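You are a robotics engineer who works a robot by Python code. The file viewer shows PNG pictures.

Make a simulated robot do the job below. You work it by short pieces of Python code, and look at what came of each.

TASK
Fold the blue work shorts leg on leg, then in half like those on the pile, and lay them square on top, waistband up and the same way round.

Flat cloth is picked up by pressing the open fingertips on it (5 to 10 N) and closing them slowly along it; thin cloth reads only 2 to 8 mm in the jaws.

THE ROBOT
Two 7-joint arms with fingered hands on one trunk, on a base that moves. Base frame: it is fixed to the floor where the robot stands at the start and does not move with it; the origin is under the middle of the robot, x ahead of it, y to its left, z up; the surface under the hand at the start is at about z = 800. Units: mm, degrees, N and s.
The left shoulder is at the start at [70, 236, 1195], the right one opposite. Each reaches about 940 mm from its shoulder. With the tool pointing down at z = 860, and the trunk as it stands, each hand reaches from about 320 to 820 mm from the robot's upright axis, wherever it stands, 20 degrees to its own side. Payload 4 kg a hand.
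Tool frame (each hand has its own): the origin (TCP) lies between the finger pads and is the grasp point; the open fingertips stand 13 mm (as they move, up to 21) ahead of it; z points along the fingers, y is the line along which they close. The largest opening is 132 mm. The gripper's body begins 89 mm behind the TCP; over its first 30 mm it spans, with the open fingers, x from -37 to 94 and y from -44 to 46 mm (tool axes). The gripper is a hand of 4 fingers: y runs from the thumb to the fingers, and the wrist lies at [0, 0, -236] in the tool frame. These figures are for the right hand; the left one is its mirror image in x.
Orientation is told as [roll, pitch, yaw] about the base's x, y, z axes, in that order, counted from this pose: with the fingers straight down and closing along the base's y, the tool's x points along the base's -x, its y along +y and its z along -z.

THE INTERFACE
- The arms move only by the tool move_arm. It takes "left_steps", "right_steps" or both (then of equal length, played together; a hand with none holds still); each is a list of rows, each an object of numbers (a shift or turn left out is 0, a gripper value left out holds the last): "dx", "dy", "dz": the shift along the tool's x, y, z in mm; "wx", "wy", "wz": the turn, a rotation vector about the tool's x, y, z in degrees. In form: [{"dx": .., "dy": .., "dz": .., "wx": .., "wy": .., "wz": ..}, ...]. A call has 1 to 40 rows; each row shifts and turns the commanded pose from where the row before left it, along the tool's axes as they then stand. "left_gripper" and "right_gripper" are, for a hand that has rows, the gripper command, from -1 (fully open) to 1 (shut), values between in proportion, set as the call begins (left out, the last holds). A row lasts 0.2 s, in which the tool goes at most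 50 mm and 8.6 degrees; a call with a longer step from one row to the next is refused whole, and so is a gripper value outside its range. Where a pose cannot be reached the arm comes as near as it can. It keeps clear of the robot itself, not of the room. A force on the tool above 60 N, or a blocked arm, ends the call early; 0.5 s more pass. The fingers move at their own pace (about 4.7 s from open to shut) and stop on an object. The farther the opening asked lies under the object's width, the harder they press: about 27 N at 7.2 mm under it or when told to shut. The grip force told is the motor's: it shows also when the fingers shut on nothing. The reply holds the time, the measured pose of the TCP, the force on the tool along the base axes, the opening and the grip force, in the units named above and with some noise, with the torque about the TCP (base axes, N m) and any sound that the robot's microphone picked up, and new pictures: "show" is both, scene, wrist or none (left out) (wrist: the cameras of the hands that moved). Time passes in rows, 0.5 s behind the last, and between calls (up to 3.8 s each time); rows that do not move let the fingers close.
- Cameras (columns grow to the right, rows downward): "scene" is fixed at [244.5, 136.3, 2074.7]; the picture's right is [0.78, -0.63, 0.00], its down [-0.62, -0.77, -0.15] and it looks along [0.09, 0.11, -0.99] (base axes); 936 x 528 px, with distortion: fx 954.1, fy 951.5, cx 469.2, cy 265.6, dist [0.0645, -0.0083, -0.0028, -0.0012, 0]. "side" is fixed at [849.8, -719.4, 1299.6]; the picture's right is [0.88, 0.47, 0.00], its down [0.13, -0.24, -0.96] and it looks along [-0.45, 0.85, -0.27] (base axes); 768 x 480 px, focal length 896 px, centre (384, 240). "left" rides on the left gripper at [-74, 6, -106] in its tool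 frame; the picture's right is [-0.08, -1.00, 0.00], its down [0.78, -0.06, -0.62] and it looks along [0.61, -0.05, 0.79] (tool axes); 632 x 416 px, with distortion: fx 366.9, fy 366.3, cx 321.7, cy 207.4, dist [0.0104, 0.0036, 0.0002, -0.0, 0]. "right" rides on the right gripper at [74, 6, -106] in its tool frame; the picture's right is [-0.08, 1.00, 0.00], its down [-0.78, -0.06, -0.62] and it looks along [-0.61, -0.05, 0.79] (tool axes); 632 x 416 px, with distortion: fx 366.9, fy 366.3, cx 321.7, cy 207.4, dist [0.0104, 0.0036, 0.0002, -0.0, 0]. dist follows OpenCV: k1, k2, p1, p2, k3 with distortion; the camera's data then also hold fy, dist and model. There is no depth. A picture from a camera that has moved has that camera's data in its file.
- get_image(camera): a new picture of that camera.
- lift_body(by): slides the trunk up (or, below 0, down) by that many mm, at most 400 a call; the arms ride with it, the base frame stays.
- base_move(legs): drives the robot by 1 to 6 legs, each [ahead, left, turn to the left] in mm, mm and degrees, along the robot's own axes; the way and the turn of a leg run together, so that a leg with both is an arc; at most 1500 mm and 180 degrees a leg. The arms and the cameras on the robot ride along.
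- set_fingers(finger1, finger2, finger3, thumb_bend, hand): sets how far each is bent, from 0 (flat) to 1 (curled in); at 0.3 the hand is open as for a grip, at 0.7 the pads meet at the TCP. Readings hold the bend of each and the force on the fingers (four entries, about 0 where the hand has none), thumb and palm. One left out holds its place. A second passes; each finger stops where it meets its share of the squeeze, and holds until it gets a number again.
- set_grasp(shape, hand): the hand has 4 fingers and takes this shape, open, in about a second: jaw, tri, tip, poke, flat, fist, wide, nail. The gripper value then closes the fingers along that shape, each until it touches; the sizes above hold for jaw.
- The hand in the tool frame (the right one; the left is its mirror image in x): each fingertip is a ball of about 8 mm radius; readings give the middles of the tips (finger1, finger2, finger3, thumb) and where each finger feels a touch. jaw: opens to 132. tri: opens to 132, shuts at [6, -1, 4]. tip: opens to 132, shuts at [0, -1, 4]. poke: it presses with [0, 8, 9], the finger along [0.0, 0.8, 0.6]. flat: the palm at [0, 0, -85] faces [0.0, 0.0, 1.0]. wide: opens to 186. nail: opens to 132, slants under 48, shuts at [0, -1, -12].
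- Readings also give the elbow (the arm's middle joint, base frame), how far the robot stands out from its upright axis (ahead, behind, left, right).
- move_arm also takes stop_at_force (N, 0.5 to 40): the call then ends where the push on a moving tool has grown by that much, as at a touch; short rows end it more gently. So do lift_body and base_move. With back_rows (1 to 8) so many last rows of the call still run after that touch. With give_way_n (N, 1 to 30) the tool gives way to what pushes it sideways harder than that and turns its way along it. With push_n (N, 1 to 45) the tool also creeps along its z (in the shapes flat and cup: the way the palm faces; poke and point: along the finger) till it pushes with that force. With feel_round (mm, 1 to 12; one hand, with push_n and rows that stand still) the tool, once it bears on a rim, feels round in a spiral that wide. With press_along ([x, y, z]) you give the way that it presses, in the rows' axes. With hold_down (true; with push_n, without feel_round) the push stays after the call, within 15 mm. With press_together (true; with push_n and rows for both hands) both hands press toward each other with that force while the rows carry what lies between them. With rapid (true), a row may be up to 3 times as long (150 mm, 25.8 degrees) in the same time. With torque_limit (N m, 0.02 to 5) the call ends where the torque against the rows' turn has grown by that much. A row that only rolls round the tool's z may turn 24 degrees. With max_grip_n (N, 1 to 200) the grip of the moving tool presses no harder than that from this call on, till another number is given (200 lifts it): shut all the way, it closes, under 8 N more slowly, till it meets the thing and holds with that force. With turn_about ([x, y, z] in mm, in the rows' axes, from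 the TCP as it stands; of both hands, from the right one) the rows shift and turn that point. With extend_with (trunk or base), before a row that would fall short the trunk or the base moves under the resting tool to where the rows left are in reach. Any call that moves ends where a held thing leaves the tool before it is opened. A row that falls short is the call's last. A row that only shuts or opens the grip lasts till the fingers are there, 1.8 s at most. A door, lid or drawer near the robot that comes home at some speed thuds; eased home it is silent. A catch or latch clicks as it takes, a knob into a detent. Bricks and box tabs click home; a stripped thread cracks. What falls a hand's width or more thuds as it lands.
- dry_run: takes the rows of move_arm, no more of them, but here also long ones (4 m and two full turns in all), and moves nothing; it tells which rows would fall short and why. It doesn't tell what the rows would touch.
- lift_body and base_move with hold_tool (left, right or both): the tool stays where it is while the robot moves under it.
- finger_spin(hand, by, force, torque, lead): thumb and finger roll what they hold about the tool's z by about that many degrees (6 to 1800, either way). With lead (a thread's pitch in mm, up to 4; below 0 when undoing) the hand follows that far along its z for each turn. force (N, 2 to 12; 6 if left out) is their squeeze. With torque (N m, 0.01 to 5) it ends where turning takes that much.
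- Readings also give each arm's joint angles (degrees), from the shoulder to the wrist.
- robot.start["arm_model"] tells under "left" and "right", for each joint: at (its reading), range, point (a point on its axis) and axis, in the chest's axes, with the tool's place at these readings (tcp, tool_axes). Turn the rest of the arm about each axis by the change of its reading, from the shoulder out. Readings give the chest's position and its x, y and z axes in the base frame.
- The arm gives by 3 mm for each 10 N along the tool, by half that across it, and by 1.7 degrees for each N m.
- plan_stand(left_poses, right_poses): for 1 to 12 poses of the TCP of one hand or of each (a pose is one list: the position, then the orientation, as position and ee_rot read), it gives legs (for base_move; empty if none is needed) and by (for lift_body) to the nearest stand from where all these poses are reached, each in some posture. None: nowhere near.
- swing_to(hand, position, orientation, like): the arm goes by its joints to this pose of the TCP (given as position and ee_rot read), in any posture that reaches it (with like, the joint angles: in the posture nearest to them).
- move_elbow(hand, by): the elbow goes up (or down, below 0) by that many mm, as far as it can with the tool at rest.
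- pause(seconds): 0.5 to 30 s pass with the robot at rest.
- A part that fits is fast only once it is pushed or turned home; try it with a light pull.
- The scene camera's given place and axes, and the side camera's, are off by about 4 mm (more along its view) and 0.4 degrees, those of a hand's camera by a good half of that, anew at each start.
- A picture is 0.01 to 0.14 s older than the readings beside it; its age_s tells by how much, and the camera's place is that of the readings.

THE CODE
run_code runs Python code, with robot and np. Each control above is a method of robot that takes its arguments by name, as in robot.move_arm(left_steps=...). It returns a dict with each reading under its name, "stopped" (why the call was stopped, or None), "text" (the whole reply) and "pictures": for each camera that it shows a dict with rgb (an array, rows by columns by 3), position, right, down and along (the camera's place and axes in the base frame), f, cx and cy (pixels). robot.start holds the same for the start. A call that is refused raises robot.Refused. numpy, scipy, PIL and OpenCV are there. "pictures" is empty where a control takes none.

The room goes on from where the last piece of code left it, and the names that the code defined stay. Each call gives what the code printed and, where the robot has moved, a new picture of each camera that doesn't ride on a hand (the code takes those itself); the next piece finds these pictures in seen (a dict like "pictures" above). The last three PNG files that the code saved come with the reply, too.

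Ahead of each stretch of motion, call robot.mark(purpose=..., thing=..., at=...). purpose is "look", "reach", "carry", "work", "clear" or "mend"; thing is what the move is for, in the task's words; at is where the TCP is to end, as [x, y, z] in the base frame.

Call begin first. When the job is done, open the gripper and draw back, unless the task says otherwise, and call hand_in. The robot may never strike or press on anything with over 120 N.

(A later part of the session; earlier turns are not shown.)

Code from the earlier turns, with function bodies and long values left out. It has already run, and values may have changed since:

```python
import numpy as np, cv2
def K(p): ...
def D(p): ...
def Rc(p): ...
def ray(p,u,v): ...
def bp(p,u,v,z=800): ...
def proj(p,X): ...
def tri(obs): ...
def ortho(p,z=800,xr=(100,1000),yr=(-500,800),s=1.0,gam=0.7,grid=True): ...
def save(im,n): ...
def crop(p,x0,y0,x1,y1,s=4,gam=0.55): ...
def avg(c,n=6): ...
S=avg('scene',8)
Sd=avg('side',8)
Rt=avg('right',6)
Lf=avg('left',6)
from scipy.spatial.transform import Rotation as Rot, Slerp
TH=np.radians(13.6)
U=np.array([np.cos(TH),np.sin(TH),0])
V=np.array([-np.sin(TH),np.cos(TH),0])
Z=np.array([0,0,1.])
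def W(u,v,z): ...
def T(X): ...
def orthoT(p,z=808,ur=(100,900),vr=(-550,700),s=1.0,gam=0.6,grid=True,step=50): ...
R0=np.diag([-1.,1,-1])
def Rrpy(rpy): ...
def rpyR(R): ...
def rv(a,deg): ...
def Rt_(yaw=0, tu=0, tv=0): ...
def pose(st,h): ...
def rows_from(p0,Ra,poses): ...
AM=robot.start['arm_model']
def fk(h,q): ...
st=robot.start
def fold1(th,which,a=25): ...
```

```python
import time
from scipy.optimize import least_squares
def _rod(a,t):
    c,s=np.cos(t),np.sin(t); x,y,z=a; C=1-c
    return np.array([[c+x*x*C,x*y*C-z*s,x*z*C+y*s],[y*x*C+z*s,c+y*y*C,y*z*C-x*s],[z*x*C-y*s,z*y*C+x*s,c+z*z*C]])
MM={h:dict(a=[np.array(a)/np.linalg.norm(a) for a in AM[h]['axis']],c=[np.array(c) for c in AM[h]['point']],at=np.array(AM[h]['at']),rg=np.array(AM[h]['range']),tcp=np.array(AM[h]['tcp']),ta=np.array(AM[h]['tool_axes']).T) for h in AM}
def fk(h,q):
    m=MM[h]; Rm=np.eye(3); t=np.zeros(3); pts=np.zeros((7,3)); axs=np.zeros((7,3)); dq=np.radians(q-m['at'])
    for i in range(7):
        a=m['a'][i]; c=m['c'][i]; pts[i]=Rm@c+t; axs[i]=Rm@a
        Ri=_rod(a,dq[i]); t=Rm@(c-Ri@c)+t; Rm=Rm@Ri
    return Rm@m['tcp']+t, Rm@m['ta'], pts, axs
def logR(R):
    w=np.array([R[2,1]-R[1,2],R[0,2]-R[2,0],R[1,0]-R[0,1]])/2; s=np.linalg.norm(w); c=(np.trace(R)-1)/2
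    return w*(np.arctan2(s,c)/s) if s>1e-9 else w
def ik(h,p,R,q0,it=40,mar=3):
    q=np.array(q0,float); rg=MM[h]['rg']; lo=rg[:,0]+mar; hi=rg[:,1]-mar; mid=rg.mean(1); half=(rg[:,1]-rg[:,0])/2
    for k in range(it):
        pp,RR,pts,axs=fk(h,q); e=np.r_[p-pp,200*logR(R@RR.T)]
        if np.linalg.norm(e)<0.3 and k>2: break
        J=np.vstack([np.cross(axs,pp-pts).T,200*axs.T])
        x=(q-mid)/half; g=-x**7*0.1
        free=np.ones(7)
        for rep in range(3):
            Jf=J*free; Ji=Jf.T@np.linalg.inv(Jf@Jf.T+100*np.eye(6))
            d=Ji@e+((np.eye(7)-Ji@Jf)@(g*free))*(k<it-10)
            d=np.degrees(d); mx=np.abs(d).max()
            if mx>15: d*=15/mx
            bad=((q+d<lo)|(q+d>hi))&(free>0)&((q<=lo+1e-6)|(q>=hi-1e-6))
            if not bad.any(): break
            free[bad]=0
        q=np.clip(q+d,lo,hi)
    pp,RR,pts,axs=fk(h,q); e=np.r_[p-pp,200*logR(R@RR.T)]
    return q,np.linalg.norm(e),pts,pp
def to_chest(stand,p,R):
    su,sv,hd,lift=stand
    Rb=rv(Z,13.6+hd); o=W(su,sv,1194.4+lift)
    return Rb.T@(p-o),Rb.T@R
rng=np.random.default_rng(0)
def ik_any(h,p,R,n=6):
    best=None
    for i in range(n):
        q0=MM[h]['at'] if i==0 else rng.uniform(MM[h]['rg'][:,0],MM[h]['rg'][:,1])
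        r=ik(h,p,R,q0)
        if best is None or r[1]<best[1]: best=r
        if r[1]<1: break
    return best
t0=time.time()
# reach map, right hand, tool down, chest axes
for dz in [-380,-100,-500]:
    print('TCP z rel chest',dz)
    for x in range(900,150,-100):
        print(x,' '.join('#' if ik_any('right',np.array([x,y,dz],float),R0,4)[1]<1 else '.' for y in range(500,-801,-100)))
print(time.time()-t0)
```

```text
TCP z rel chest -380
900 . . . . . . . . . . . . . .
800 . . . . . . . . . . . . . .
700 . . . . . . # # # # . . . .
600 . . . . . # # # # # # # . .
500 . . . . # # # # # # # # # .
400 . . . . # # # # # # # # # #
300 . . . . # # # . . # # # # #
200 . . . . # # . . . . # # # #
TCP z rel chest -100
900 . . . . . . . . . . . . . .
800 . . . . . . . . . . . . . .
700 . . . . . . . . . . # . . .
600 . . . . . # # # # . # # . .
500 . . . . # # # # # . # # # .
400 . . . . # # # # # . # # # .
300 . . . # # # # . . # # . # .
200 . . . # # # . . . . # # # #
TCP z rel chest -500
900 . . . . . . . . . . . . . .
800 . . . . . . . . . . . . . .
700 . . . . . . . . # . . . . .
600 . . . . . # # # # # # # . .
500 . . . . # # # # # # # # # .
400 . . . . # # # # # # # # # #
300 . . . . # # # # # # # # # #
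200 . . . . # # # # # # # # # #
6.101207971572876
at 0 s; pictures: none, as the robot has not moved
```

```python
save(crop(Lf,400,170,632,416,4,0.5),'c1.png')
save(crop(S,280,380,560,528,4,0.5),'c2.png')
save(crop(Sd,0,180,260,480,3,0.5),'c3.png')
for z in [0,150,250,350]:
    print(z,[bp(Lf,*a,z=z).round() for a in [(445,200),(493,312),(451,200),(492,194)]])
print([bp(Lf,*a,z=0).round() for a in [(243,248),(285,347),(208,354)]])
```

```text
0 [array([-493., -130.,    0.]), array([-1228.,  -617.,     0.]), array([-491., -155.,    0.]), array([-447., -314.,    0.])]
150 [array([-385.,  -57.,  150.]), array([-1030.,  -484.,   150.]), array([-383.,  -79.,  150.]), array([-344., -219.,  150.])]
250 [array([-313.,   -8.,  250.]), array([-898., -396.,  250.]), array([-312.,  -28.,  250.]), array([-276., -155.,  250.])]
350 [array([-241.,   41.,  350.]), array([-766., -307.,  350.]), array([-240.,   23.,  350.]), array([-208.,  -91.,  350.])]
[array([-846.,  726.,    0.]), array([-1673.,   512.,     0.]), array([-1788.,   985.,     0.])]
at 0 s; pictures: c1.png, c2.png, c3.png
```

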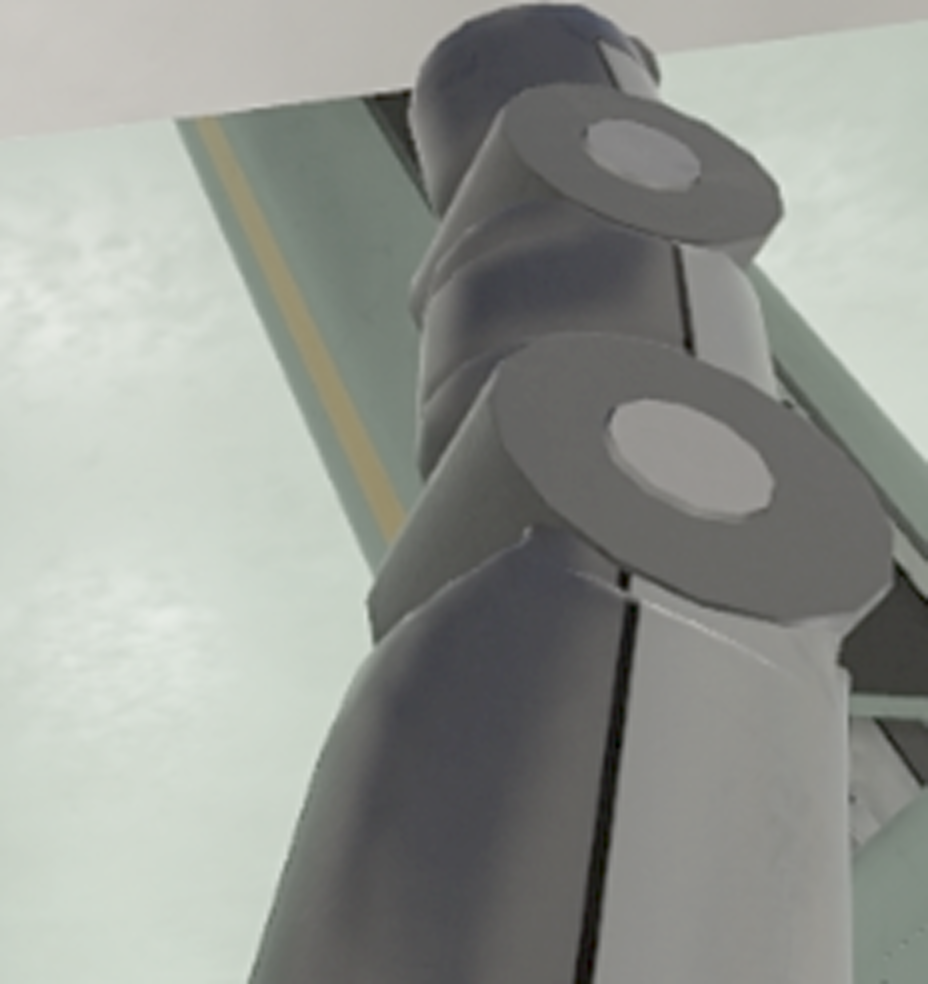

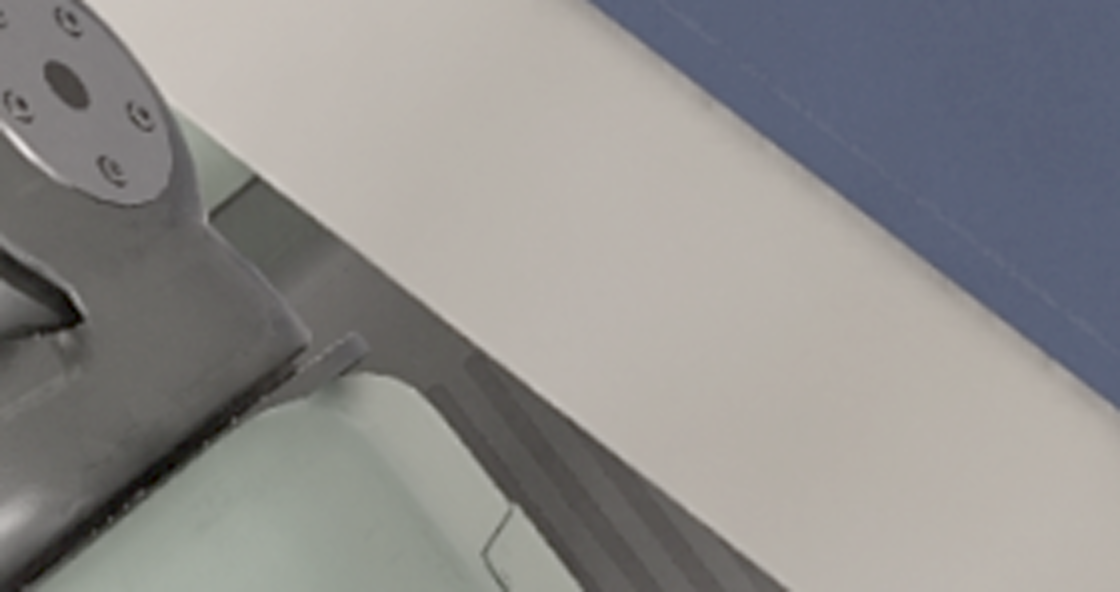

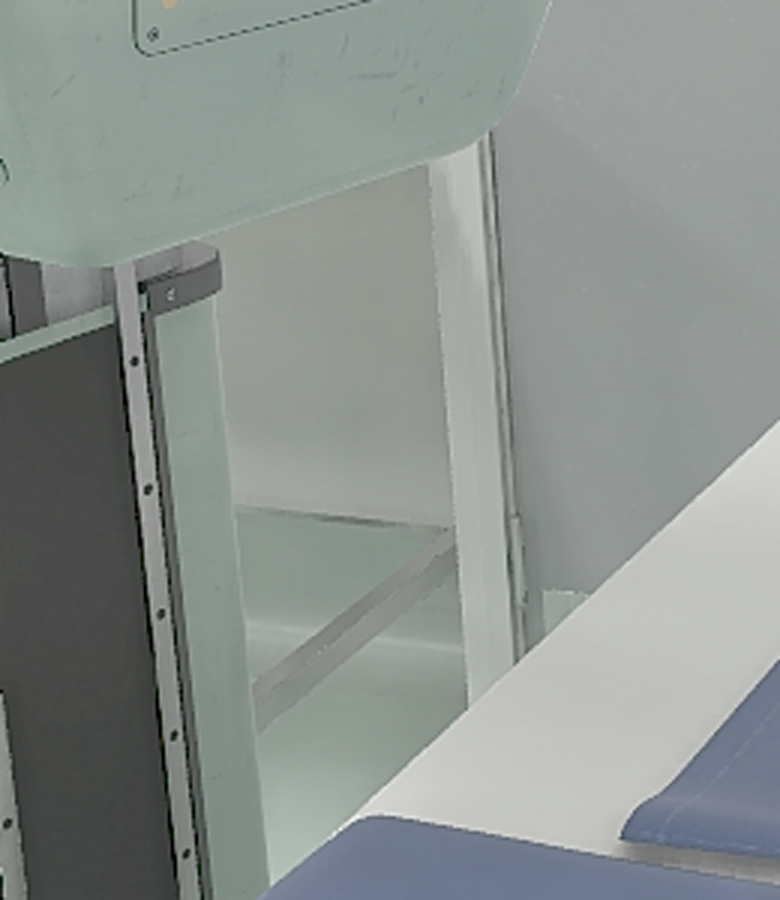

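```python
for z in [150,250,350]: print(z,bp(S,343,425,z=z).round(),bp(S,333,434,z=z).round())
def segd(a,b,c,d):
    t=np.linspace(0,1,8)[:,None]; A=a+t*(b-a); v=d-c; s=np.clip(((A-c)@v)/(v@v),0,1)[:,None]
    return np.linalg.norm(A-(c+s*v),axis=1).min()
def caps(pts,tcp):
    return [(pts[1],pts[3],65),(pts[3],pts[4],58),(pts[4],pts[6],55),(pts[6],tcp,60)]
def armarm(a,b):
    return min(segd(c[0],c[1],d[0],d[1])-c[2]-d[2] for c in caps(*a) for d in caps(*b))
def chestclear(pts,tcp):
    lo=np.array([-200,-130,-250]); hi=np.array([115,130,100]); m=1e9
    for a,b,r in caps(pts,tcp)[1:]:
        A=a+np.linspace(0,1,6)[:,None]*(b-a); m=min(m,np.linalg.norm(A-np.clip(A,lo,hi),axis=1).min()-r)
    return m
def base_clear(stand):
    su,sv,hd,_=stand; c,s=np.cos(np.radians(hd)),np.sin(np.radians(hd)); m=1e9
    for lu in (160,250):
        for lv in (560,655):
            x=(lu-su)*c+(lv-sv)*s; y=-(lu-su)*s+(lv-sv)*c
            m=min(m,np.hypot(max(x-320,-290-x,0),max(abs(y)-260,0)))
    return m
def test(stand,pl,Rl,pr,Rr,mar=6):
    out=[]
    for h,p,R in (('left',pl,Rl),('right',pr,Rr)):
        pc,Rcx=to_chest(stand,p,R)
        # ignore the last joint's limit here
        rg=MM[h]['rg'][6].copy(); MM[h]['rg'][6]=[-2000,2000]
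        r=ik(h,pc,Rcx,QS[h],mar=mar); MM[h]['rg'][6]=rg
        if r[1]>1: return None
        out.append(r)
    return armarm(out[0][2:],out[1][2:]),min(chestclear(*out[0][2:]),chestclear(*out[1][2:])),out[0][0],out[1][0]
QS={}
for h,sg in (('right',-1),('left',1)):
    q=MM[h]['at'].copy(); p0_,R0_,_,_=fk(h,q)
    for t in np.linspace(0,1,15): q=ik(h,p0_+(np.array([520,sg*150,-370])-p0_)*t,R0,q)[0]
    QS[h]=q; print(h,q.round(),fk(h,q)[2][3].round())
res={}
t0=time.time()
for name,(ph,pw,tl) in dict(start=(W(310,485,816),W(690,385,816),0),end=(W(310,-78,828),W(690,25,828),20)).items():
  for asg in ['Lnear','Lfar']:
    o=[]
    for hd in ([0,10,20,30,40] if asg=='Lnear' else [0,-10,-20,-30,-40]):
      for su in [-60,0,50]:
        for sv in (range(100,560,50) if name=='start' else range(-300,300,50)):
            s_=(su,sv,hd,0)
            a,b=(ph,pw) if asg=='Lnear' else (pw,ph)
            r=test(s_,a,Rt_(0,tl),b,Rt_(0,tl))
            if r and r[0]>0 and r[1]>0: o.append((s_[:3],round(r[0]),round(r[1]),round(base_clear(s_))))
    print(name,asg,o)
print(time.time()-t0)
```

```text
150 [ 28. 266. 150.] [  1. 265. 150.]
250 [ 39. 260. 250.] [ 14. 258. 250.]
350 [ 50. 253. 350.] [ 27. 252. 350.]
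right [ 105.   26. -123.  100.  -62.    9.   72.] [ 384. -366.   69.]
left [ -63.  144.   43.  113.  -43.    7. -108.] [339. 420. 115.]
start Lnear []
start Lfar []
end Lnear []
end Lfar [((50, -150, -30), 112, 39, 410), ((0, -100, -40), 127, 85, 349), ((50, -100, -40), 118, 38, 320), ((50, -50, -40), 164, 67, 279)]
4.7252514362335205
at 0 s; pictures: none, as the robot has not moved
```

```python
for sg in [(1,1,-1,1,1,1,1),(1,1,-1,1,1,-1,1),(1,1,1,1,1,1,1),(1,1,-1,1,-1,1,1),(1,1,-1,1,-1,-1,1),(1,1,1,1,1,-1,1),(1,1,1,1,-1,1,1),(1,1,1,1,-1,-1,1)]:
    q=QS['right']*np.array(sg); p_,R_,pts,_=fk('left',q); print(sg,p_.round(),rpyR(R_).round(),pts[3].round())
def hit(p,u,v,ax,val):
    d=ray(p,u,v); o=p['position']; return (o+d*(val-o[ax])/d[ax]).round()
for y in [-100,0,60,100]: print(y,hit(Sd,74,275,1,y),hit(Sd,36,268,1,y),hit(Sd,160,227,1,y))
print([hit(Lf,445,200,1,y) for y in (60,80,100,120)])
print([bp(S,385,474,z=z).round() for z in (1000,1200,1280)])
```

```text
(1, 1, -1, 1, 1, 1, 1) [ 80. 824. -13.] [-109.   -6. -131.] [362. 408.  65.]
(1, 1, -1, 1, 1, -1, 1) [142. 867.  -4.] [-112.  -12. -148.] [362. 408.  65.]
(1, 1, 1, 1, 1, 1, 1) [ 520.  147. -369.] [  -0.   -0. -180.] [384. 361.  71.]
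(1, 1, -1, 1, -1, 1, 1) [ 330.  554. -421.] [  13.    2. -165.] [362. 408.  65.]
(1, 1, -1, 1, -1, -1, 1) [ 391.  596. -412.] [   8.   20. -161.] [362. 408.  65.]
(1, 1, 1, 1, 1, -1, 1) [ 591.  169. -357.] [ -6.  17. 179.] [384. 361.  71.]
(1, 1, 1, 1, -1, 1, 1) [ 525. -126.  108.] [ 126.   29. -160.] [384. 361.  71.]
(1, 1, 1, 1, -1, -1, 1) [ 596. -103.  120.] [ 126.   19. -144.] [384. 361.  71.]
-100 [ 159. -100. 1016.] [ 103. -100. 1015.] [ 279. -100. 1082.]
0 [ 47.   0. 970.] [-17.   0. 969.] [ 187.    0. 1047.]
60 [-20.  60. 943.] [-89.  60. 942.] [ 132.   60. 1026.]
100 [-65. 100. 924.] [-138.  100.  923.] [  95.  100. 1012.]
[array([-212.,   60.,  390.]), array([-183.,   80.,  431.]), array([-153.,  100.,  472.]), array([-124.,  120.,  513.])]
[array([ 127.,  138., 1000.]), array([ 149.,  138., 1200.]), array([ 157.,  137., 1280.])]
at 0 s; pictures: none, as the robot has not moved
```

```python
QS['left']=QS['right'].copy()
def chestclear(pts,tcp):
    lo=np.array([-150,-130,-230]); hi=np.array([150,130,90]); m=1e9
    for a,b,r in caps(pts,tcp)[1:]:
        A=a+np.linspace(0,1,6)[:,None]*(b-a); m=min(m,np.linalg.norm(A-np.clip(A,lo,hi),axis=1).min()-r)
    return m
t0=time.time()
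for name,(ph,pw,tl) in dict(start=(W(310,485,816),W(690,385,816),0),end=(W(310,-78,828),W(690,25,828),20),end0=(W(310,-78,828),W(690,25,828),0)).items():
  for asg in ['Lnear','Lfar']:
    o=[]
    for hd in ([0,15,30,45] if asg=='Lnear' else [0,-15,-30,-45]):
      for su in [-60,0,50]:
        for sv in (range(0,700,50) if name=='start' else range(-450,300,50)):
            s_=(su,sv,hd,0)
            a,b=(ph,pw) if asg=='Lnear' else (pw,ph)
            r=test(s_,a,Rt_(180,tl),b,Rt_(0,tl))
            if r and r[0]>0 and r[1]>0: o.append((s_[:3],round(r[0]),round(r[1]),round(base_clear(s_))))
    print(name,asg,o)
print(time.time()-t0)
```

```text
start Lnear [((0, 450, 0), 82, 100, 0), ((0, 500, 0), 82, 100, 0), ((0, 550, 0), 68, 100, 0), ((0, 600, 0), 45, 99, 0), ((50, 450, 0), 146, 50, 0), ((50, 500, 0), 124, 50, 0), ((50, 550, 0), 97, 50, 0), ((50, 600, 0), 67, 50, 0), ((-60, 450, 15), 87, 154, 0), ((-60, 500, 15), 77, 139, 0), ((-60, 550, 15), 56, 127, 0), ((0, 300, 15), 165, 137, 0), ((0, 350, 15), 182, 124, 0), ((0, 400, 15), 169, 111, 0), ((0, 450, 15), 145, 98, 0), ((0, 500, 15), 115, 86, 0), ((0, 550, 15), 84, 73, 0), ((50, 350, 15), 214, 76, 0), ((50, 400, 15), 185, 63, 0), ((50, 450, 15), 151, 50, 0), ((50, 500, 15), 114, 37, 0), ((-60, 250, 30), 139, 211, 26), ((-60, 300, 30), 170, 198, 1), ((-60, 350, 30), 165, 172, 0), ((-60, 400, 30), 144, 147, 0), ((-60, 450, 30), 117, 123, 0), ((0, 200, 30), 210, 199, 0), ((0, 250, 30), 226, 176, 0), ((0, 300, 30), 223, 151, 0), ((0, 350, 30), 194, 126, 0), ((0, 400, 30), 160, 101, 0), ((0, 450, 30), 121, 75, 0), ((50, 100, 30), 197, 194, 84), ((50, 150, 30), 230, 184, 40), ((50, 200, 30), 241, 158, 0), ((50, 250, 30), 246, 133, 0), ((50, 300, 30), 237, 108, 0), ((50, 350, 30), 198, 83, 0), ((50, 400, 30), 155, 58, 0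), ((50, 450, 30), 110, 33, 0), ((-60, 150, 45), 179, 214, 125), ((-60, 200, 45), 211, 205, 90), ((-60, 250, 45), 205, 196, 55), ((-60, 300, 45), 182, 170, 19), ((-60, 350, 45), 154, 146, 0), ((0, 100, 45), 226, 231, 118), ((0, 150, 45), 244, 216, 83), ((0, 200, 45), 252, 202, 48), ((0, 250, 45), 231, 170, 12), ((0, 300, 45), 194, 136, 0), ((0, 350, 45), 152, 101, 0), ((50, 50, 45), 237, 244, 121), ((50, 100, 45), 252, 224, 83), ((50, 150, 45), 258, 203, 48), ((50, 200, 45), 262, 175, 12), ((50, 250, 45), 238, 140, 0), ((50, 300, 45), 192, 105, 0), ((50, 350, 45), 144, 69, 0), ((50, 400, 45), 98, 34, 0)]
start Lfar [((0, 450, -15), 7, 80, 0), ((50, 450, -15), 43, 32, 0), ((50, 500, -15), 56, 45, 0), ((50, 550, -15), 46, 58, 0), ((0, 500, -30), 48, 67, 0), ((0, 550, -30), 61, 90, 0), ((0, 600, -30), 44, 116, 0), ((50, 500, -30), 63, 23, 0), ((50, 550, -30), 91, 48, 0), ((50, 600, -30), 106, 73, 0), ((50, 650, -30), 90, 98, 0), ((0, 600, -45), 86, 87, 0), ((0, 650, -45), 98, 121, 0), ((50, 600, -45), 105, 55, 0), ((50, 650, -45), 132, 91, 0)]
end Lnear [((50, -100, 0), 7, 40, 400), ((0, -150, 15), 15, 70, 376), ((50, -250, 15), 52, 58, 478), ((50, -200, 15), 65, 41, 428), ((0, -300, 30), 44, 115, 475), ((0, -250, 30), 65, 87, 425), ((50, -350, 30), 86, 103, 526), ((50, -300, 30), 110, 74, 476), ((50, -250, 30), 97, 46, 426), ((-60, -350, 45), 7, 166, 530), ((0, -400, 45), 67, 162, 562), ((0, -350, 45), 100, 125, 514), ((50, -450, 45), 91, 169, 604), ((50, -400, 45), 142, 131, 554), ((50, -350, 45), 134, 93, 504), ((50, -300, 45), 108, 56, 455)]
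end Lfar [((0, -350, 0), 5, 119, 650), ((0, -300, 0), 31, 103, 600), ((0, -250, 0), 51, 100, 550), ((0, -200, 0), 59, 100, 500), ((50, -300, 0), 62, 54, 600), ((50, -250, 0), 89, 50, 550), ((50, -200, 0), 113, 50, 500), ((50, -150, 0), 135, 50, 450), ((-60, -250, -15), 43, 133, 579), ((-60, -200, -15), 60, 132, 531), ((0, -250, -15), 82, 73, 564), ((0, -200, -15), 111, 72, 516), ((0, -150, -15), 140, 84, 467), ((0, -100, -15), 162, 97, 419), ((0, -50, -15), 174, 110, 371), ((50, -250, -15), 80, 25, 551), ((50, -200, -15), 113, 23, 503), ((50, -150, -15), 148, 35, 454), ((50, -100, -15), 181, 48, 406), ((50, -50, -15), 209, 61, 358), ((50, 0, -15), 210, 74, 309), ((-60, -150, -30), 113, 116, 465), ((-60, -100, -30), 139, 126, 422), ((-60, -50, -30), 157, 146, 378), ((-60, 0, -30), 161, 171, 335), ((0, -150, -30), 123, 56, 435), ((0, -100, -30), 158, 71, 392), ((0, -50, -30), 192, 95, 348), ((0, 0, -30), 218, 119, 305), ((0, 50, -30), 225, 144, 262), ((0, 100, -30), 209, 169, 218), ((50, -150, -30), 112, 7, 410), ((50, -100, -30), 156, 29, 367), ((50, -50, -30), 197, 53, 323), ((50, 0, -30), 235, 77, 280), ((50, 50, -30), 246, 101, 237), ((50, 100, -30), 241, 126, 193), ((50, 150, -30), 229, 151, 150), ((-60, -50, -45), 148, 123, 327), ((-60, 0, -45), 175, 142, 292), ((-60, 50, -45), 196, 171, 256), ((-60, 100, -45), 200, 204, 221), ((0, 0, -45), 191, 95, 249), ((0, 50, -45), 226, 129, 214), ((0, 100, -45), 251, 163, 178), ((0, 150, -45), 243, 197, 143), ((50, 0, -45), 191, 60, 216), ((50, 50, -45), 235, 94, 178), ((50, 100, -45), 263, 129, 143), ((50, 150, -45), 258, 163, 108), ((50, 200, -45), 249, 197, 72)]
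end0 Lnear [((0, -50, 15), 1, 81, 276), ((50, -150, 15), 36, 60, 378), ((50, -100, 15), 54, 47, 329), ((50, -50, 15), 43, 34, 279), ((0, -200, 30), 34, 119, 375), ((0, -150, 30), 59, 93, 325), ((0, -100, 30), 49, 67, 275), ((50, -250, 30), 78, 101, 426), ((50, -200, 30), 106, 76, 377), ((50, -150, 30), 94, 51, 327), ((50, -100, 30), 67, 26, 277), ((0, -300, 45), 61, 160, 465), ((0, -250, 45), 97, 125, 417), ((0, -200, 45), 88, 90, 369), ((50, -300, 45), 140, 130, 455), ((50, -250, 45), 134, 95, 406), ((50, -200, 45), 109, 60, 356)]
end0 Lfar [((0, -200, 0), 40, 97, 500), ((0, -150, 0), 65, 100, 450), ((0, -100, 0), 83, 100, 400), ((0, -50, 0), 89, 100, 350), ((50, -200, 0), 59, 50, 500), ((50, -150, 0), 90, 50, 450), ((50, -100, 0), 119, 50, 400), ((50, -50, 0), 143, 50, 350), ((-60, -150, -15), 51, 131, 483), ((-60, -100, -15), 73, 135, 434), ((-60, -50, -15), 88, 150, 386), ((-60, 0, -15), 81, 165, 338), ((0, -100, -15), 108, 82, 419), ((0, -50, -15), 138, 97, 371), ((0, 0, -15), 164, 110, 322), ((0, 50, -15), 182, 123, 274), ((0, 100, -15), 176, 136, 226), ((50, -100, -15), 105, 36, 406), ((50, -50, -15), 143, 48, 358), ((50, 0, -15), 178, 61, 309), ((50, 50, -15), 209, 74, 261), ((-60, -50, -30), 110, 124, 378), ((-60, 0, -30), 138, 141, 335), ((-60, 50, -30), 161, 167, 292), ((-60, 100, -30), 172, 192, 248), ((-60, 150, -30), 153, 208, 205), ((0, -50, -30), 111, 69, 348), ((0, 0, -30), 151, 96, 305), ((0, 50, -30), 186, 121, 262), ((0, 100, -30), 217, 147, 218), ((0, 150, -30), 230, 172, 175), ((0, 200, -30), 217, 194, 132), ((0, 250, -30), 183, 211, 88), ((50, -50, -30), 98, 29, 323), ((50, 0, -30), 143, 54, 280), ((50, 50, -30), 188, 79, 237), ((50, 100, -30), 229, 104, 193), ((50, 150, -30), 249, 129, 150), ((50, 200, -30), 245, 154, 107), ((50, 250, -30), 236, 180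, 63), ((-60, 100, -45), 174, 164, 221), ((-60, 150, -45), 200, 193, 185), ((-60, 200, -45), 212, 203, 150), ((-60, 250, -45), 190, 212, 115), ((0, 50, -45), 142, 94, 214), ((0, 100, -45), 184, 129, 178), ((0, 150, -45), 222, 164, 143), ((0, 200, -45), 253, 197, 108), ((0, 250, -45), 247, 213, 72), ((50, 50, -45), 132, 64, 178), ((50, 100, -45), 180, 99, 143), ((50, 150, -45), 228, 134, 108), ((50, 200, -45), 264, 168, 72), ((50, 250, -45), 260, 198, 37)]
6.703425645828247
at 0 s; pictures: none, as the robot has not moved
```

```python
print('table right end',[T(bp(Rt,*a,z=800)).round() for a in [(1,266),(28,288)]])
print('partition foot',[T(bp(Lf,*a,z=0)).round() for a in [(168,243),(140,310),(50,45),(0,62)]],[T(bp(Sd,*a,z=0)).round() for a in [(190,377),(100,351)]],T(bp(S,70,68,z=0)).round())
def Wp(u,v,z): return W(u,v,z)
def arc(th,u,rad,v0=204,slack=0.04):
    t=np.radians(th); k=1-slack*np.sin(t)**0.5 if 0<th<180 else 1
    return W(u,v0+rad*k*np.cos(t),818+rad*k*np.sin(t)+10*th/180)
def stand_T(s):
    M=np.eye(4); M[:3,:3]=rv(Z,13.6+s[2]); M[:3,3]=W(s[0],s[1],0); return M
def ride(th1,uh,rh,uw,rw):
    a0,b0,a1,b1=arc(th1,uh,rh),arc(th1,uw,rw),arc(180-th1,uh,rh),arc(180-th1,uw,rw)
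    ang=np.degrees(np.arctan2(*(b1-a1)[1::-1])-np.arctan2(*(b0-a0)[1::-1]))
    M=np.eye(4); M[:3,:3]=rv(Z,ang); t=(a1+b1)/2-M[:3,:3]@(a0+b0)/2; M[:2,3]=t[:2]; return M,ang
uh,rh,uw,rw=300,260,692,150
def evalplan(s0,th1,tl,ly=180,ry=0,mar=6):
    M,ang=ride(th1,uh,rh,uw,rw); M1=M@stand_T(s0); t=T(M1[:3,3]); s1=(t[0],t[1],s0[2]+ang,s0[3])
    m=[]
    for s_,ths,dy in ((s0,[0,th1/2,th1],-ang/2),(s1,[180-th1,180-th1/2,180],ang/2)):
        for th in ths:
            f=min(th,180-th)/th1
            r=test(s_,arc(th,uh,rh),Rt_(ly+dy*f,tl*(th==180)+tl/2*(180-th1<th<180)),arc(th,uw,rw),Rt_(ry+dy*f,tl*(th==180)+tl/2*(180-th1<th<180)),mar)
            if r is None: return None
            m.append(r)
    return s1,min(r[0] for r in m),min(r[1] for r in m),m
t0=time.time()
for th1,tl in [(55,20),(55,0),(45,20)]:
    print(th1,tl,ride(th1,uh,rh,uw,rw)[1])
    for hd in [20,28,36]:
        for su in [0,40,80]:
            for sv in [40,80,120,160,200]:
                s0=(su,sv,hd,0); r=evalplan(s0,th1,tl)
                if r and r[1]>20 and r[2]>10: print('  ',s0,np.round(r[0]),round(r[1]),round(r[2]),round(base_clear(s0)))
print(time.time()-t0)
```

```text
table right end [array([ 723., -695.,  800.]), array([ 777., -696.,  800.])]
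partition foot [array([-567., 1235.,    0.]), array([-1020.,  1589.,     0.]), array([ 302., 1246.,    0.]), array([ 277., 1433.,    0.])] [array([-711., 1697.,    0.]), array([-1138.,  1823.,     0.])] [ 326. 1241.    0.]
55 20 17.635524812879986
55 0 17.635524812879986
   (0, 160, 28, 0) [  71. -210.   46.    0.] 135 60 20
   (0, 200, 28, 0) [  59. -171.   46.    0.] 106 41 0
   (40, 160, 28, 0) [ 109. -197.   46.    0.] 138 25 37
   (0, 120, 36, 0) [  83. -248.   54.    0.] 149 73 68
   (0, 160, 36, 0) [  71. -210.   54.    0.] 117 49 45
   (0, 200, 36, 0) [  59. -171.   54.    0.] 84 26 21
   (40, 80, 36, 0) [ 133. -274.   54.    0.] 186 64 83
   (40, 120, 36, 0) [ 121. -236.   54.    0.] 152 41 44
   (40, 160, 36, 0) [ 109. -197.   54.    0.] 115 17 12
45 20 21.709276320220262
   (0, 160, 28, 0) [ 103. -291.   50.    0.] 118 18 20
   (0, 120, 36, 0) [ 118. -328.   58.    0.] 128 33 68
   (40, 80, 36, 0) [ 170. -350.   58.    0.] 161 28 83
1.6355843544006348
at 0 s; pictures: none, as the robot has not moved
```

```python
def col_clear(s):
    c,sn=np.cos(np.radians(s[2])),np.sin(np.radians(s[2]))
    return min(146-(s[0]+x*c-y*sn) for x in (-10,) for y in (-120,120))
uh,rh,uw,rw=305,260,688,150
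t0=time.time(); out=[]
for th1,tl in [(58,0),(52,0),(52,12)]:
  for lift in [-50,0,50]:
    for hd in [22,27,32,37]:
        for su in [-60,-40,-20,0,20]:
            for sv in [110,140,170,200,230]:
                s0=(su,sv,hd,lift)
                if base_clear(s0)<15: continue
                r=evalplan(s0,th1,tl,mar=4)
                if r and r[1]>20 and r[2]>15 and col_clear(r[0])>5:
                    Q=np.array([[m[2],m[3]] for m in r[3]])
                    out.append((th1,tl,s0,np.round(r[0]).tolist(),round(r[1]),round(r[2]),round(base_clear(s0)),round(col_clear(r[0])),'J2min',Q[:,:,1].min().round(),'J4min',Q[:,:,3].min().round(),'J5min',Q[:,:,4].min().round()))
for o in out: print(o)
print(time.time()-t0)
```

```text
'J4min', np.float64(41.0), 'J5min', np.float64(-76.0))
(58, 0, (-20, 140, 37, 0), [50.0, -210.0, 54.0, 0.0], 111, 63, 77, 5, 'J2min', np.float64(-15.0), 'J4min', np.float64(41.0), 'J5min', np.float64(-75.0))
(58, 0, (-20, 170, 37, 0), [42.0, -182.0, 54.0, 0.0], 88, 45, 58, 14, 'J2min', np.float64(-19.0), 'J4min', np.float64(51.0), 'J5min', np.float64(-76.0))
(58, 0, (20, 200, 22, 50), [71.0, -141.0, 39.0, 50.0], 112, 26, 21, 8, 'J2min', np.float64(-15.0), 'J4min', np.float64(37.0), 'J5min', np.float64(-71.0))
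(58, 0, (-40, 200, 32, 50), [14.0, -159.0, 49.0, 50.0], 93, 61, 40, 49, 'J2min', np.float64(-19.0), 'J4min', np.float64(31.0), 'J5min', np.float64(-73.0))
(58, 0, (-20, 170, 32, 50), [42.0, -182.0, 49.0, 50.0], 114, 58, 39, 21, 'J2min', np.float64(-17.0), 'J4min', np.float64(31.0), 'J5min', np.float64(-71.0))
(58, 0, (-20, 200, 32, 50), [33.0, -153.0, 49.0, 50.0], 95, 43, 23, 30, 'J2min', np.float64(-19.0), 'J4min', np.float64(44.0), 'J5min', np.float64(-72.0))
(58, 0, (-60, 170, 37, 50), [3.0, -193.0, 54.0, 50.0], 100, 83, 90, 52, 'J2min', np.float64(-19.0), 'J4min', np.float64(22.0), 'J5min', np.float64(-75.0))
(58, 0, (-40, 140, 37, 50), [31.0, -216.0, 54.0, 50.0], 121, 81, 92, 24, 'J2min', np.float64(-17.0), 'J4min', np.float64(22.0), 'J5min', np.float64(-72.0))
(58, 0, (-40, 170, 37, 50), [22.0, -187.0, 54.0, 50.0], 103, 65, 74, 33, 'J2min', np.float64(-19.0), 'J4min', np.float64(35.0), 'J5min', np.float64(-72.0))
(58, 0, (-20, 140, 37, 50), [50.0, -210.0, 54.0, 50.0], 125, 65, 77, 5, 'J2min', np.float64(-16.0), 'J4min', np.float64(35.0), 'J5min', np.float64(-72.0))
(58, 0, (-20, 170, 37, 50), [42.0, -182.0, 54.0, 50.0], 105, 48, 58, 14, 'J2min', np.float64(-19.0), 'J4min', np.float64(46.0), 'J5min', np.float64(-72.0))
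(52, 0, (-40, 200, 27, -50), [32.0, -214.0, 46.0, -50.0], 113, 84, 22, 34, 'J2min', np.float64(-7.0), 'J4min', np.float64(27.0), 'J5min', np.float64(-79.0))
(52, 0, (-20, 170, 27, -50), [61.0, -236.0, 46.0, -50.0], 139, 82, 18, 5, 'J2min', np.float64(-4.0), 'J4min', np.float64(27.0), 'J5min', np.float64(-79.0))
(52, 0, (-60, 200, 32, -50), [13.0, -221.0, 51.0, -50.0], 101, 89, 57, 45, 'J2min', np.float64(-12.0), 'J4min', np.float64(28.0), 'J5min', np.float64(-79.0))
(52, 0, (-60, 230, 32, -50), [3.0, -192.0, 51.0, -50.0], 81, 73, 41, 55, 'J2min', np.float64(-17.0), 'J4min', np.float64(40.0), 'J5min', np.float64(-79.0))
(52, 0, (-40, 170, 32, -50), [42.0, -242.0, 51.0, -50.0], 126, 90, 56, 17, 'J2min', np.float64(-7.0), 'J4min', np.float64(30.0), 'J5min', np.float64(-79.0))
(52, 0, (-40, 200, 32, -50), [32.0, -214.0, 51.0, -50.0], 106, 74, 40, 27, 'J2min', np.float64(-12.0), 'J4min', np.float64(42.0), 'J5min', np.float64(-79.0))
(52, 0, (-40, 230, 32, -50), [22.0, -186.0, 51.0, -50.0], 85, 57, 24, 36, 'J2min', np.float64(-16.0), 'J4min', np.float64(51.0), 'J5min', np.float64(-79.0))
(52, 0, (-20, 200, 32, -50), [51.0, -208.0, 51.0, -50.0], 109, 59, 23, 8, 'J2min', np.float64(-11.0), 'J4min', np.float64(52.0), 'J5min', np.float64(-78.0))
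(52, 0, (-60, 170, 37, -50), [23.0, -249.0, 56.0, -50.0], 112, 94, 90, 29, 'J2min', np.float64(-13.0), 'J4min', np.float64(32.0), 'J5min', np.float64(-80.0))
(52, 0, (-60, 200, 37, -50), [13.0, -221.0, 56.0, -50.0], 92, 76, 72, 39, 'J2min', np.float64(-17.0), 'J4min', np.float64(44.0), 'J5min', np.float64(-80.0))
(52, 0, (-40, 170, 37, -50), [42.0, -242.0, 56.0, -50.0], 117, 80, 74, 10, 'J2min', np.float64(-12.0), 'J4min', np.float64(45.0), 'J5min', np.float64(-79.0))
(52, 0, (-40, 200, 37, -50), [32.0, -214.0, 56.0, -50.0], 94, 62, 56, 20, 'J2min', np.float64(-16.0), 'J4min', np.float64(53.0), 'J5min', np.float64(-80.0))
(52, 0, (-40, 230, 37, -50), [22.0, -186.0, 56.0, -50.0], 72, 55, 38, 30, 'J2min', np.float64(-19.0), 'J4min', np.float64(60.0), 'J5min', np.float64(-80.0))
(52, 0, (-20, 230, 37, -50), [41.0, -179.0, 56.0, -50.0], 70, 34, 22, 11, 'J2min', np.float64(-19.0), 'J4min', np.float64(67.0), 'J5min', np.float64(-80.0))
(52, 0, (-20, 170, 27, 0), [61.0, -236.0, 46.0, 0.0], 141, 89, 18, 5, 'J2min', np.float64(-5.0), 'J4min', np.float64(23.0), 'J5min', np.float64(-75.0))
(52, 0, (-60, 200, 32, 0), [13.0, -221.0, 51.0, 0.0], 106, 95, 57, 45, 'J2min', np.float64(-14.0), 'J4min', np.float64(24.0), 'J5min', np.float64(-75.0))
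(52, 0, (-60, 230, 32, 0), [3.0, -192.0, 51.0, 0.0], 88, 80, 41, 55, 'J2min', np.float64(-19.0), 'J4min', np.float64(36.0), 'J5min', np.float64(-75.0))
(52, 0, (-40, 170, 32, 0), [42.0, -242.0, 51.0, 0.0], 131, 97, 56, 17, 'J2min', np.float64(-9.0), 'J4min', np.float64(25.0), 'J5min', np.float64(-75.0))
(52, 0, (-40, 200, 32, 0), [32.0, -214.0, 51.0, 0.0], 112, 81, 40, 27, 'J2min', np.float64(-14.0), 'J4min', np.float64(38.0), 'J5min', np.float64(-75.0))
(52, 0, (-40, 230, 32, 0), [22.0, -186.0, 51.0, 0.0], 92, 64, 24, 36, 'J2min', np.float64(-18.0), 'J4min', np.float64(48.0), 'J5min', np.float64(-75.0))
(52, 0, (-20, 200, 32, 0), [51.0, -208.0, 51.0, 0.0], 115, 65, 23, 8, 'J2min', np.float64(-13.0), 'J4min', np.float64(49.0), 'J5min', np.float64(-74.0))
(52, 0, (-60, 170, 37, 0), [23.0, -249.0, 56.0, 0.0], 118, 100, 90, 29, 'J2min', np.float64(-15.0), 'J4min', np.float64(28.0), 'J5min', np.float64(-76.0))
(52, 0, (-60, 200, 37, 0), [13.0, -221.0, 56.0, 0.0], 99, 83, 72, 39, 'J2min', np.float64(-19.0), 'J4min', np.float64(40.0), 'J5min', np.float64(-76.0))
(52, 0, (-40, 170, 37, 0), [42.0, -242.0, 56.0, 0.0], 123, 87, 74, 10, 'J2min', np.float64(-14.0), 'J4min', np.float64(41.0), 'J5min', np.float64(-75.0))
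(52, 0, (-40, 200, 37, 0), [32.0, -214.0, 56.0, 0.0], 101, 68, 56, 20, 'J2min', np.float64(-18.0), 'J4min', np.float64(51.0), 'J5min', np.float64(-75.0))
(52, 0, (-20, 230, 37, 0), [41.0, -179.0, 56.0, 0.0], 80, 41, 22, 11, 'J2min', np.float64(-19.0), 'J4min', np.float64(65.0), 'J5min', np.float64(-80.0))
(52, 0, (-60, 230, 32, 50), [3.0, -192.0, 51.0, 50.0], 100, 87, 41, 55, 'J2min', np.float64(-19.0), 'J4min', np.float64(29.0), 'J5min', np.float64(-71.0))
(52, 0, (-40, 200, 32, 50), [32.0, -214.0, 51.0, 50.0], 123, 84, 40, 27, 'J2min', np.float64(-15.0), 'J4min', np.float64(31.0), 'J5min', np.float64(-71.0))
(52, 0, (-40, 230, 32, 50), [22.0, -186.0, 51.0, 50.0], 105, 69, 24, 36, 'J2min', np.float64(-19.0), 'J4min', np.float64(43.0), 'J5min', np.float64(-71.0))
(52, 0, (-20, 200, 32, 50), [51.0, -208.0, 51.0, 50.0], 127, 67, 23, 8, 'J2min', np.float64(-15.0), 'J4min', np.float64(44.0), 'J5min', np.float64(-71.0))
(52, 0, (-60, 170, 37, 50), [23.0, -249.0, 56.0, 50.0], 129, 106, 90, 29, 'J2min', np.float64(-16.0), 'J4min', np.float64(22.0), 'J5min', np.float64(-72.0))
(52, 0, (-60, 200, 37, 50), [13.0, -221.0, 56.0, 50.0], 111, 91, 72, 39, 'J2min', np.float64(-19.0), 'J4min', np.float64(34.0), 'J5min', np.float64(-71.0))
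(52, 0, (-40, 170, 37, 50), [42.0, -242.0, 56.0, 50.0], 135, 91, 74, 10, 'J2min', np.float64(-15.0), 'J4min', np.float64(35.0), 'J5min', np.float64(-71.0))
(52, 0, (-40, 200, 37, 50), [32.0, -214.0, 56.0, 50.0], 116, 73, 56, 20, 'J2min', np.float64(-19.0), 'J4min', np.float64(46.0), 'J5min', np.float64(-71.0))
(52, 0, (-20, 230, 37, 50), [41.0, -179.0, 56.0, 50.0], 96, 41, 22, 11, 'J2min', np.float64(-19.0), 'J4min', np.float64(61.0), 'J5min', np.float64(-80.0))
(52, 12, (-40, 200, 27, -50), [32.0, -214.0, 46.0, -50.0], 75, 37, 22, 34, 'J2min', np.float64(-18.0), 'J4min', np.float64(27.0), 'J5min', np.float64(-79.0))
(52, 12, (-20, 170, 27, -50), [61.0, -236.0, 46.0, -50.0], 99, 35, 18, 5, 'J2min', np.float64(-14.0), 'J4min', np.float64(27.0), 'J5min', np.float64(-79.0))
(52, 12, (-40, 170, 32, -50), [42.0, -242.0, 51.0, -50.0], 85, 41, 56, 17, 'J2min', np.float64(-18.0), 'J4min', np.float64(30.0), 'J5min', np.float64(-79.0))
(52, 12, (-20, 170, 27, 0), [61.0, -236.0, 46.0, 0.0], 105, 42, 18, 5, 'J2min', np.float64(-16.0), 'J4min', np.float64(23.0), 'J5min', np.float64(-75.0))
(52, 12, (-40, 170, 32, 0), [42.0, -242.0, 51.0, 0.0], 93, 49, 56, 17, 'J2min', np.float64(-19.0), 'J4min', np.float64(25.0), 'J5min', np.float64(-75.0))
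7.697101354598999
at 0 s; pictures: none, as the robot has not moved
```

```python
def tips(st,h):
    p,R=pose(st,h); return p+np.array(st[h+'_fingertips'])@R.T
def mark_img(p,pts,x0,y0,x1,y1,s=4):
    im=crop(p,x0,y0,x1,y1,s).copy()
    for u,v in proj(p,pts): cv2.drawMarker(im,(int(round((u-x0+.5)*s-.5)),int(round((v-y0+.5)*s-.5))),(255,0,0),cv2.MARKER_CROSS,12,1)
    return im
tp=np.vstack([tips(st,'left'),tips(st,'right')])
save(np.hstack([mark_img(S,tp,330,110,430,210,5),mark_img(S,tp,695,200,795,300,5),mark_img(Sd,tp,420,170,545,270,5)]),'c1.png')
def interp(p0,Ra,p1,Rb,n,ease=False):
    sl=Slerp([0,1],Rot.from_matrix([Ra,Rb])); o=[]
    for i in range(1,n+1):
        t=i/n
        if ease: t=0.5*t+0.5*(0.5-0.5*np.cos(np.pi*t))
        o.append((p0+(p1-p0)*t,sl(t).as_matrix()))
    return o
def asif(s,poses):
    M=np.linalg.inv(stand_T(s)); return [(M[:3,:3]@p+M[:3,3],M[:3,:3]@R) for p,R in poses]
uh,rh,uw,rw=305,275,688,165
s0=(-35,195,31,0); th1=55
M,ang=ride(th1,uh,rh,uw,rw); t=T((M@stand_T(s0))[:3,3]); s1=(t[0],t[1],s0[2]+ang,0); print(s1,col_clear(s1),base_clear(s0))
def seq(u,r,yaw):
    a=[(arc(0,u,r)+80*Z,Rt_(yaw)),(arc(0,u,r),Rt_(yaw))]+[(arc(th,u,r),Rt_(yaw-ang/2*th/th1)) for th in np.linspace(0,th1,4)[1:]]
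    b=[(arc(180-th,u,r),Rt_(yaw+ang/2*th/th1)) for th in np.linspace(th1,0,4)[1:]]
    return asif(s0,a)+asif(s1,b)
for ry in [180,0]:
    ps=seq(uw,rw,ry); p0,Ra=pose(st,'right')
    mid=[((p0+ps[0][0])/2,rv(Z,75 if ry else -15)@R0)]
    print('right',ry,robot.dry_run(right_steps=rows_from(p0,Ra,mid+ps))['text'])
for ly in [180,0]:
    ps=seq(uh,rh,ly); p0,Ra=pose(st,'left')
    mid=[((p0+ps[0][0])/2,rv(Z,75 if ly else -15)@R0)]
    print('left',ly,robot.dry_run(left_steps=rows_from(p0,Ra,mid+ps))['text'])
```

```text
(np.float64(31.594415380758164), np.float64(-206.43719586943214), np.float64(49.043197184508415), 0) 30.336004204106615 35.13652097908164
right 180 every row is in reach
right fingertips at the last pose, as now bent (base frame): [[574.0, -402.0, 823.0], [559.0, -384.0, 823.0], [544.0, -367.0, 823.0], [671.0, -287.0, 825.0]]
right 0 every row is in reach
right fingertips at the last pose, as now bent (base frame): [[655.0, -270.0, 824.0], [671.0, -287.0, 824.0], [686.0, -305.0, 824.0], [558.0, -385.0, 824.0]]
left 180 left hand would fall short: row 2, 3, 4, 5, 6, 7, 8, 9 (row 2: joint 1, 2 at its end (1 is at the shoulder); short by 73.0 mm and 23.0 degrees; another posture of the arm reaches the last pose; with extend_with the robot looks for a place from which the rows are in reach)
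left fingertips at the last pose, as now bent (base frame): [[210.0, -150.0, 823.0], [225.0, -167.0, 823.0], [240.0, -185.0, 823.0], [338.0, -69.0, 824.0]]
left 0 left hand would fall short: row 2, 3, 4, 5, 6, 7, 8, 9 (row 2: joint 1, 2 at its end (1 is at the shoulder); short by 72.0 mm and 5.0 degrees; another posture of the arm reaches the last pose; with extend_with the robot looks for a place from which the rows are in reach)
left fingertips at the last pose, as now bent (base frame): [[352.0, -88.0, 823.0], [337.0, -70.0, 823.0], [322.0, -53.0, 823.0], [224.0, -169.0, 824.0]]
at 0 s; pictures: scene, side, c1.png
```

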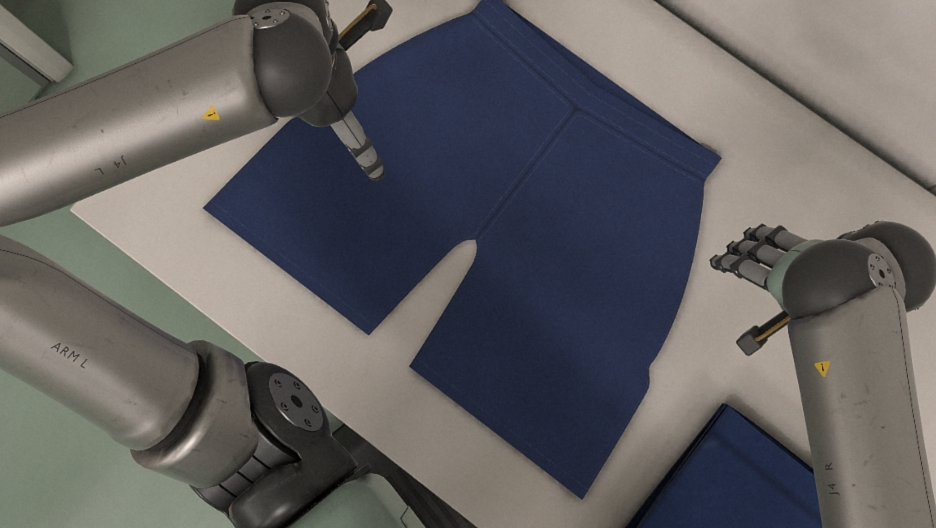

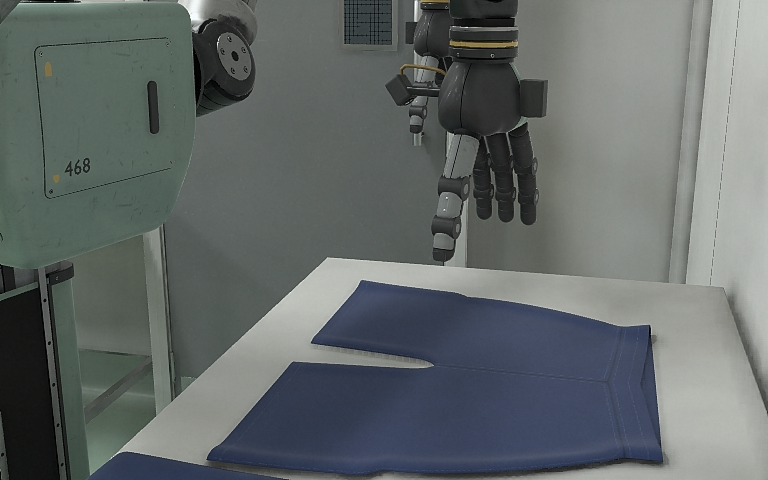

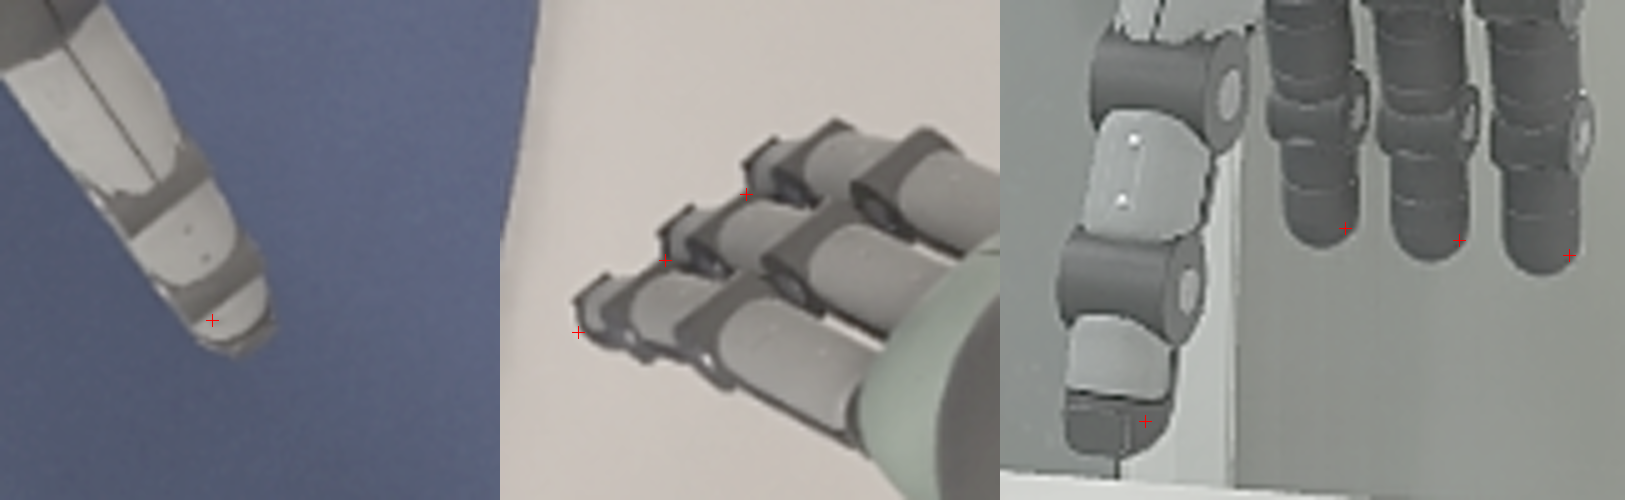

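```python
def fix(p,c):
    p=dict(p)
    if c=='scene': p['cx']=469.2+5.5; p['cy']=265.6-3.5
    if c=='side': p['cx']=384-5.5; p['cy']=240-2.5
    return p
def cam(c,n=4): return fix(avg(c,n),c)
S0=fix(S,'scene'); Sd0=fix(Sd,'side')
for n,a,b in [('hem L out',(204,208),(361,280)),('hem L in',(369,334),(311,342)),('crotch',(474,239),(434,365)),('hem R in',(410,367),(292,362)),('hem R out',(583,499),(207,459)),('waist R',(721,158),(663,462)),('table',(70,208),(327,257))]:
    X,e=tri([(S0,*a),(Sd0,*b)]); print(n,T(X).round(1),np.round(e,1))
def leg_to(st,s):
    x,y,hd=st['robot x, y, heading']; d=W(s[0],s[1],0)-np.array([x,y,0]); a=13.6+s[2]-hd
    d=rv(Z,-hd-a/2)@d; k=np.radians(a/2)/np.sin(np.radians(a/2)) if abs(a)>1e-3 else 1
    return [float(d[0]*k),float(d[1]*k),float(a)]
def show(r,hs=('left','right')):
    global st; st=r
    print('t',r['time_s'],'stopped',r['stopped'],'base',T([*r['robot x, y, heading'][:2],0])[:2].round(),round(r['robot x, y, heading'][2]-13.6,1),'chest z',r['chest position'][2])
    for h in hs:
        print(h,'uvz',T(r[h+'_position']).round(1),'rpy',r[h+'_ee_rot'],'F',r[h+'_contact_force'],'w',r[h+'_gripper_width'],'gf',r[h+'_grip_force'],'ff',r[h+'_finger forces'],'q',r[h+'_joint angles'])
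        print('    tips',r[h+'_fingertips'])
def fl(x): return [float(a) for a in x]
leg=leg_to(st,s0); print(leg)
robot.mark(purpose='reach',thing='blue work shorts, left side edge',at=fl(W(305,497,818)))
r=robot.base_move(legs=[leg]); show(r)
```

```text
hem L out [255.9 524.2 805.3] [0.1 0.1]
hem L in [258.1 243.2 801.9] [1.3 1.3]
crotch [445.7 210.6 800.6] [1.2 1.2]
hem R in [255.7 172.5 800.4] [0.2 0.2]
hem R out [ 259.4 -109.6  807.5] [1.5 1.5]
waist R [736.7  11.  805.8] [0.2 0.2]
table [147.1 668.7 795.9] [0.6 0.6]
[-5.682282616938755, 204.93281297176674, 44.7]
t 2.6 stopped None base [-38. 195.] 32.3 chest z 1194.4
left uvz [ -14.4  752.4 1120.4] rpy [-0.1, 0.4, 46.2] F [-0.1, 0.2, 0.2] w 131.8 gf 0.0 ff [0.0, 0.1, 0.0, 0.1, 0.0, 0.0] q [19.5, 138.8, -8.8, 124.5, -72.8, 46.0, -150.5]
    tips [[-23.2, 73.3, 5.1], [0.1, 74.2, 4.7], [22.9, 74.6, 4.7], [-0.4, -76.6, 4.2]]
right uvz [ 426.3  506.  1087.1] rpy [-0.4, 0.5, 45.8] F [0.3, -0.3, -0.3] w 131.8 gf 0.1 ff [0.0, 0.1, 0.0, 0.1, 0.0, 0.0] q [132.1, -2.4, -121.2, 74.8, -71.2, 49.1, 73.2]
    tips [[23.2, 73.9, 5.4], [-0.8, 74.0, 5.0], [-23.3, 74.1, 5.1], [-0.1, -75.1, 3.8]]
at 3 s; pictures: scene, side
```

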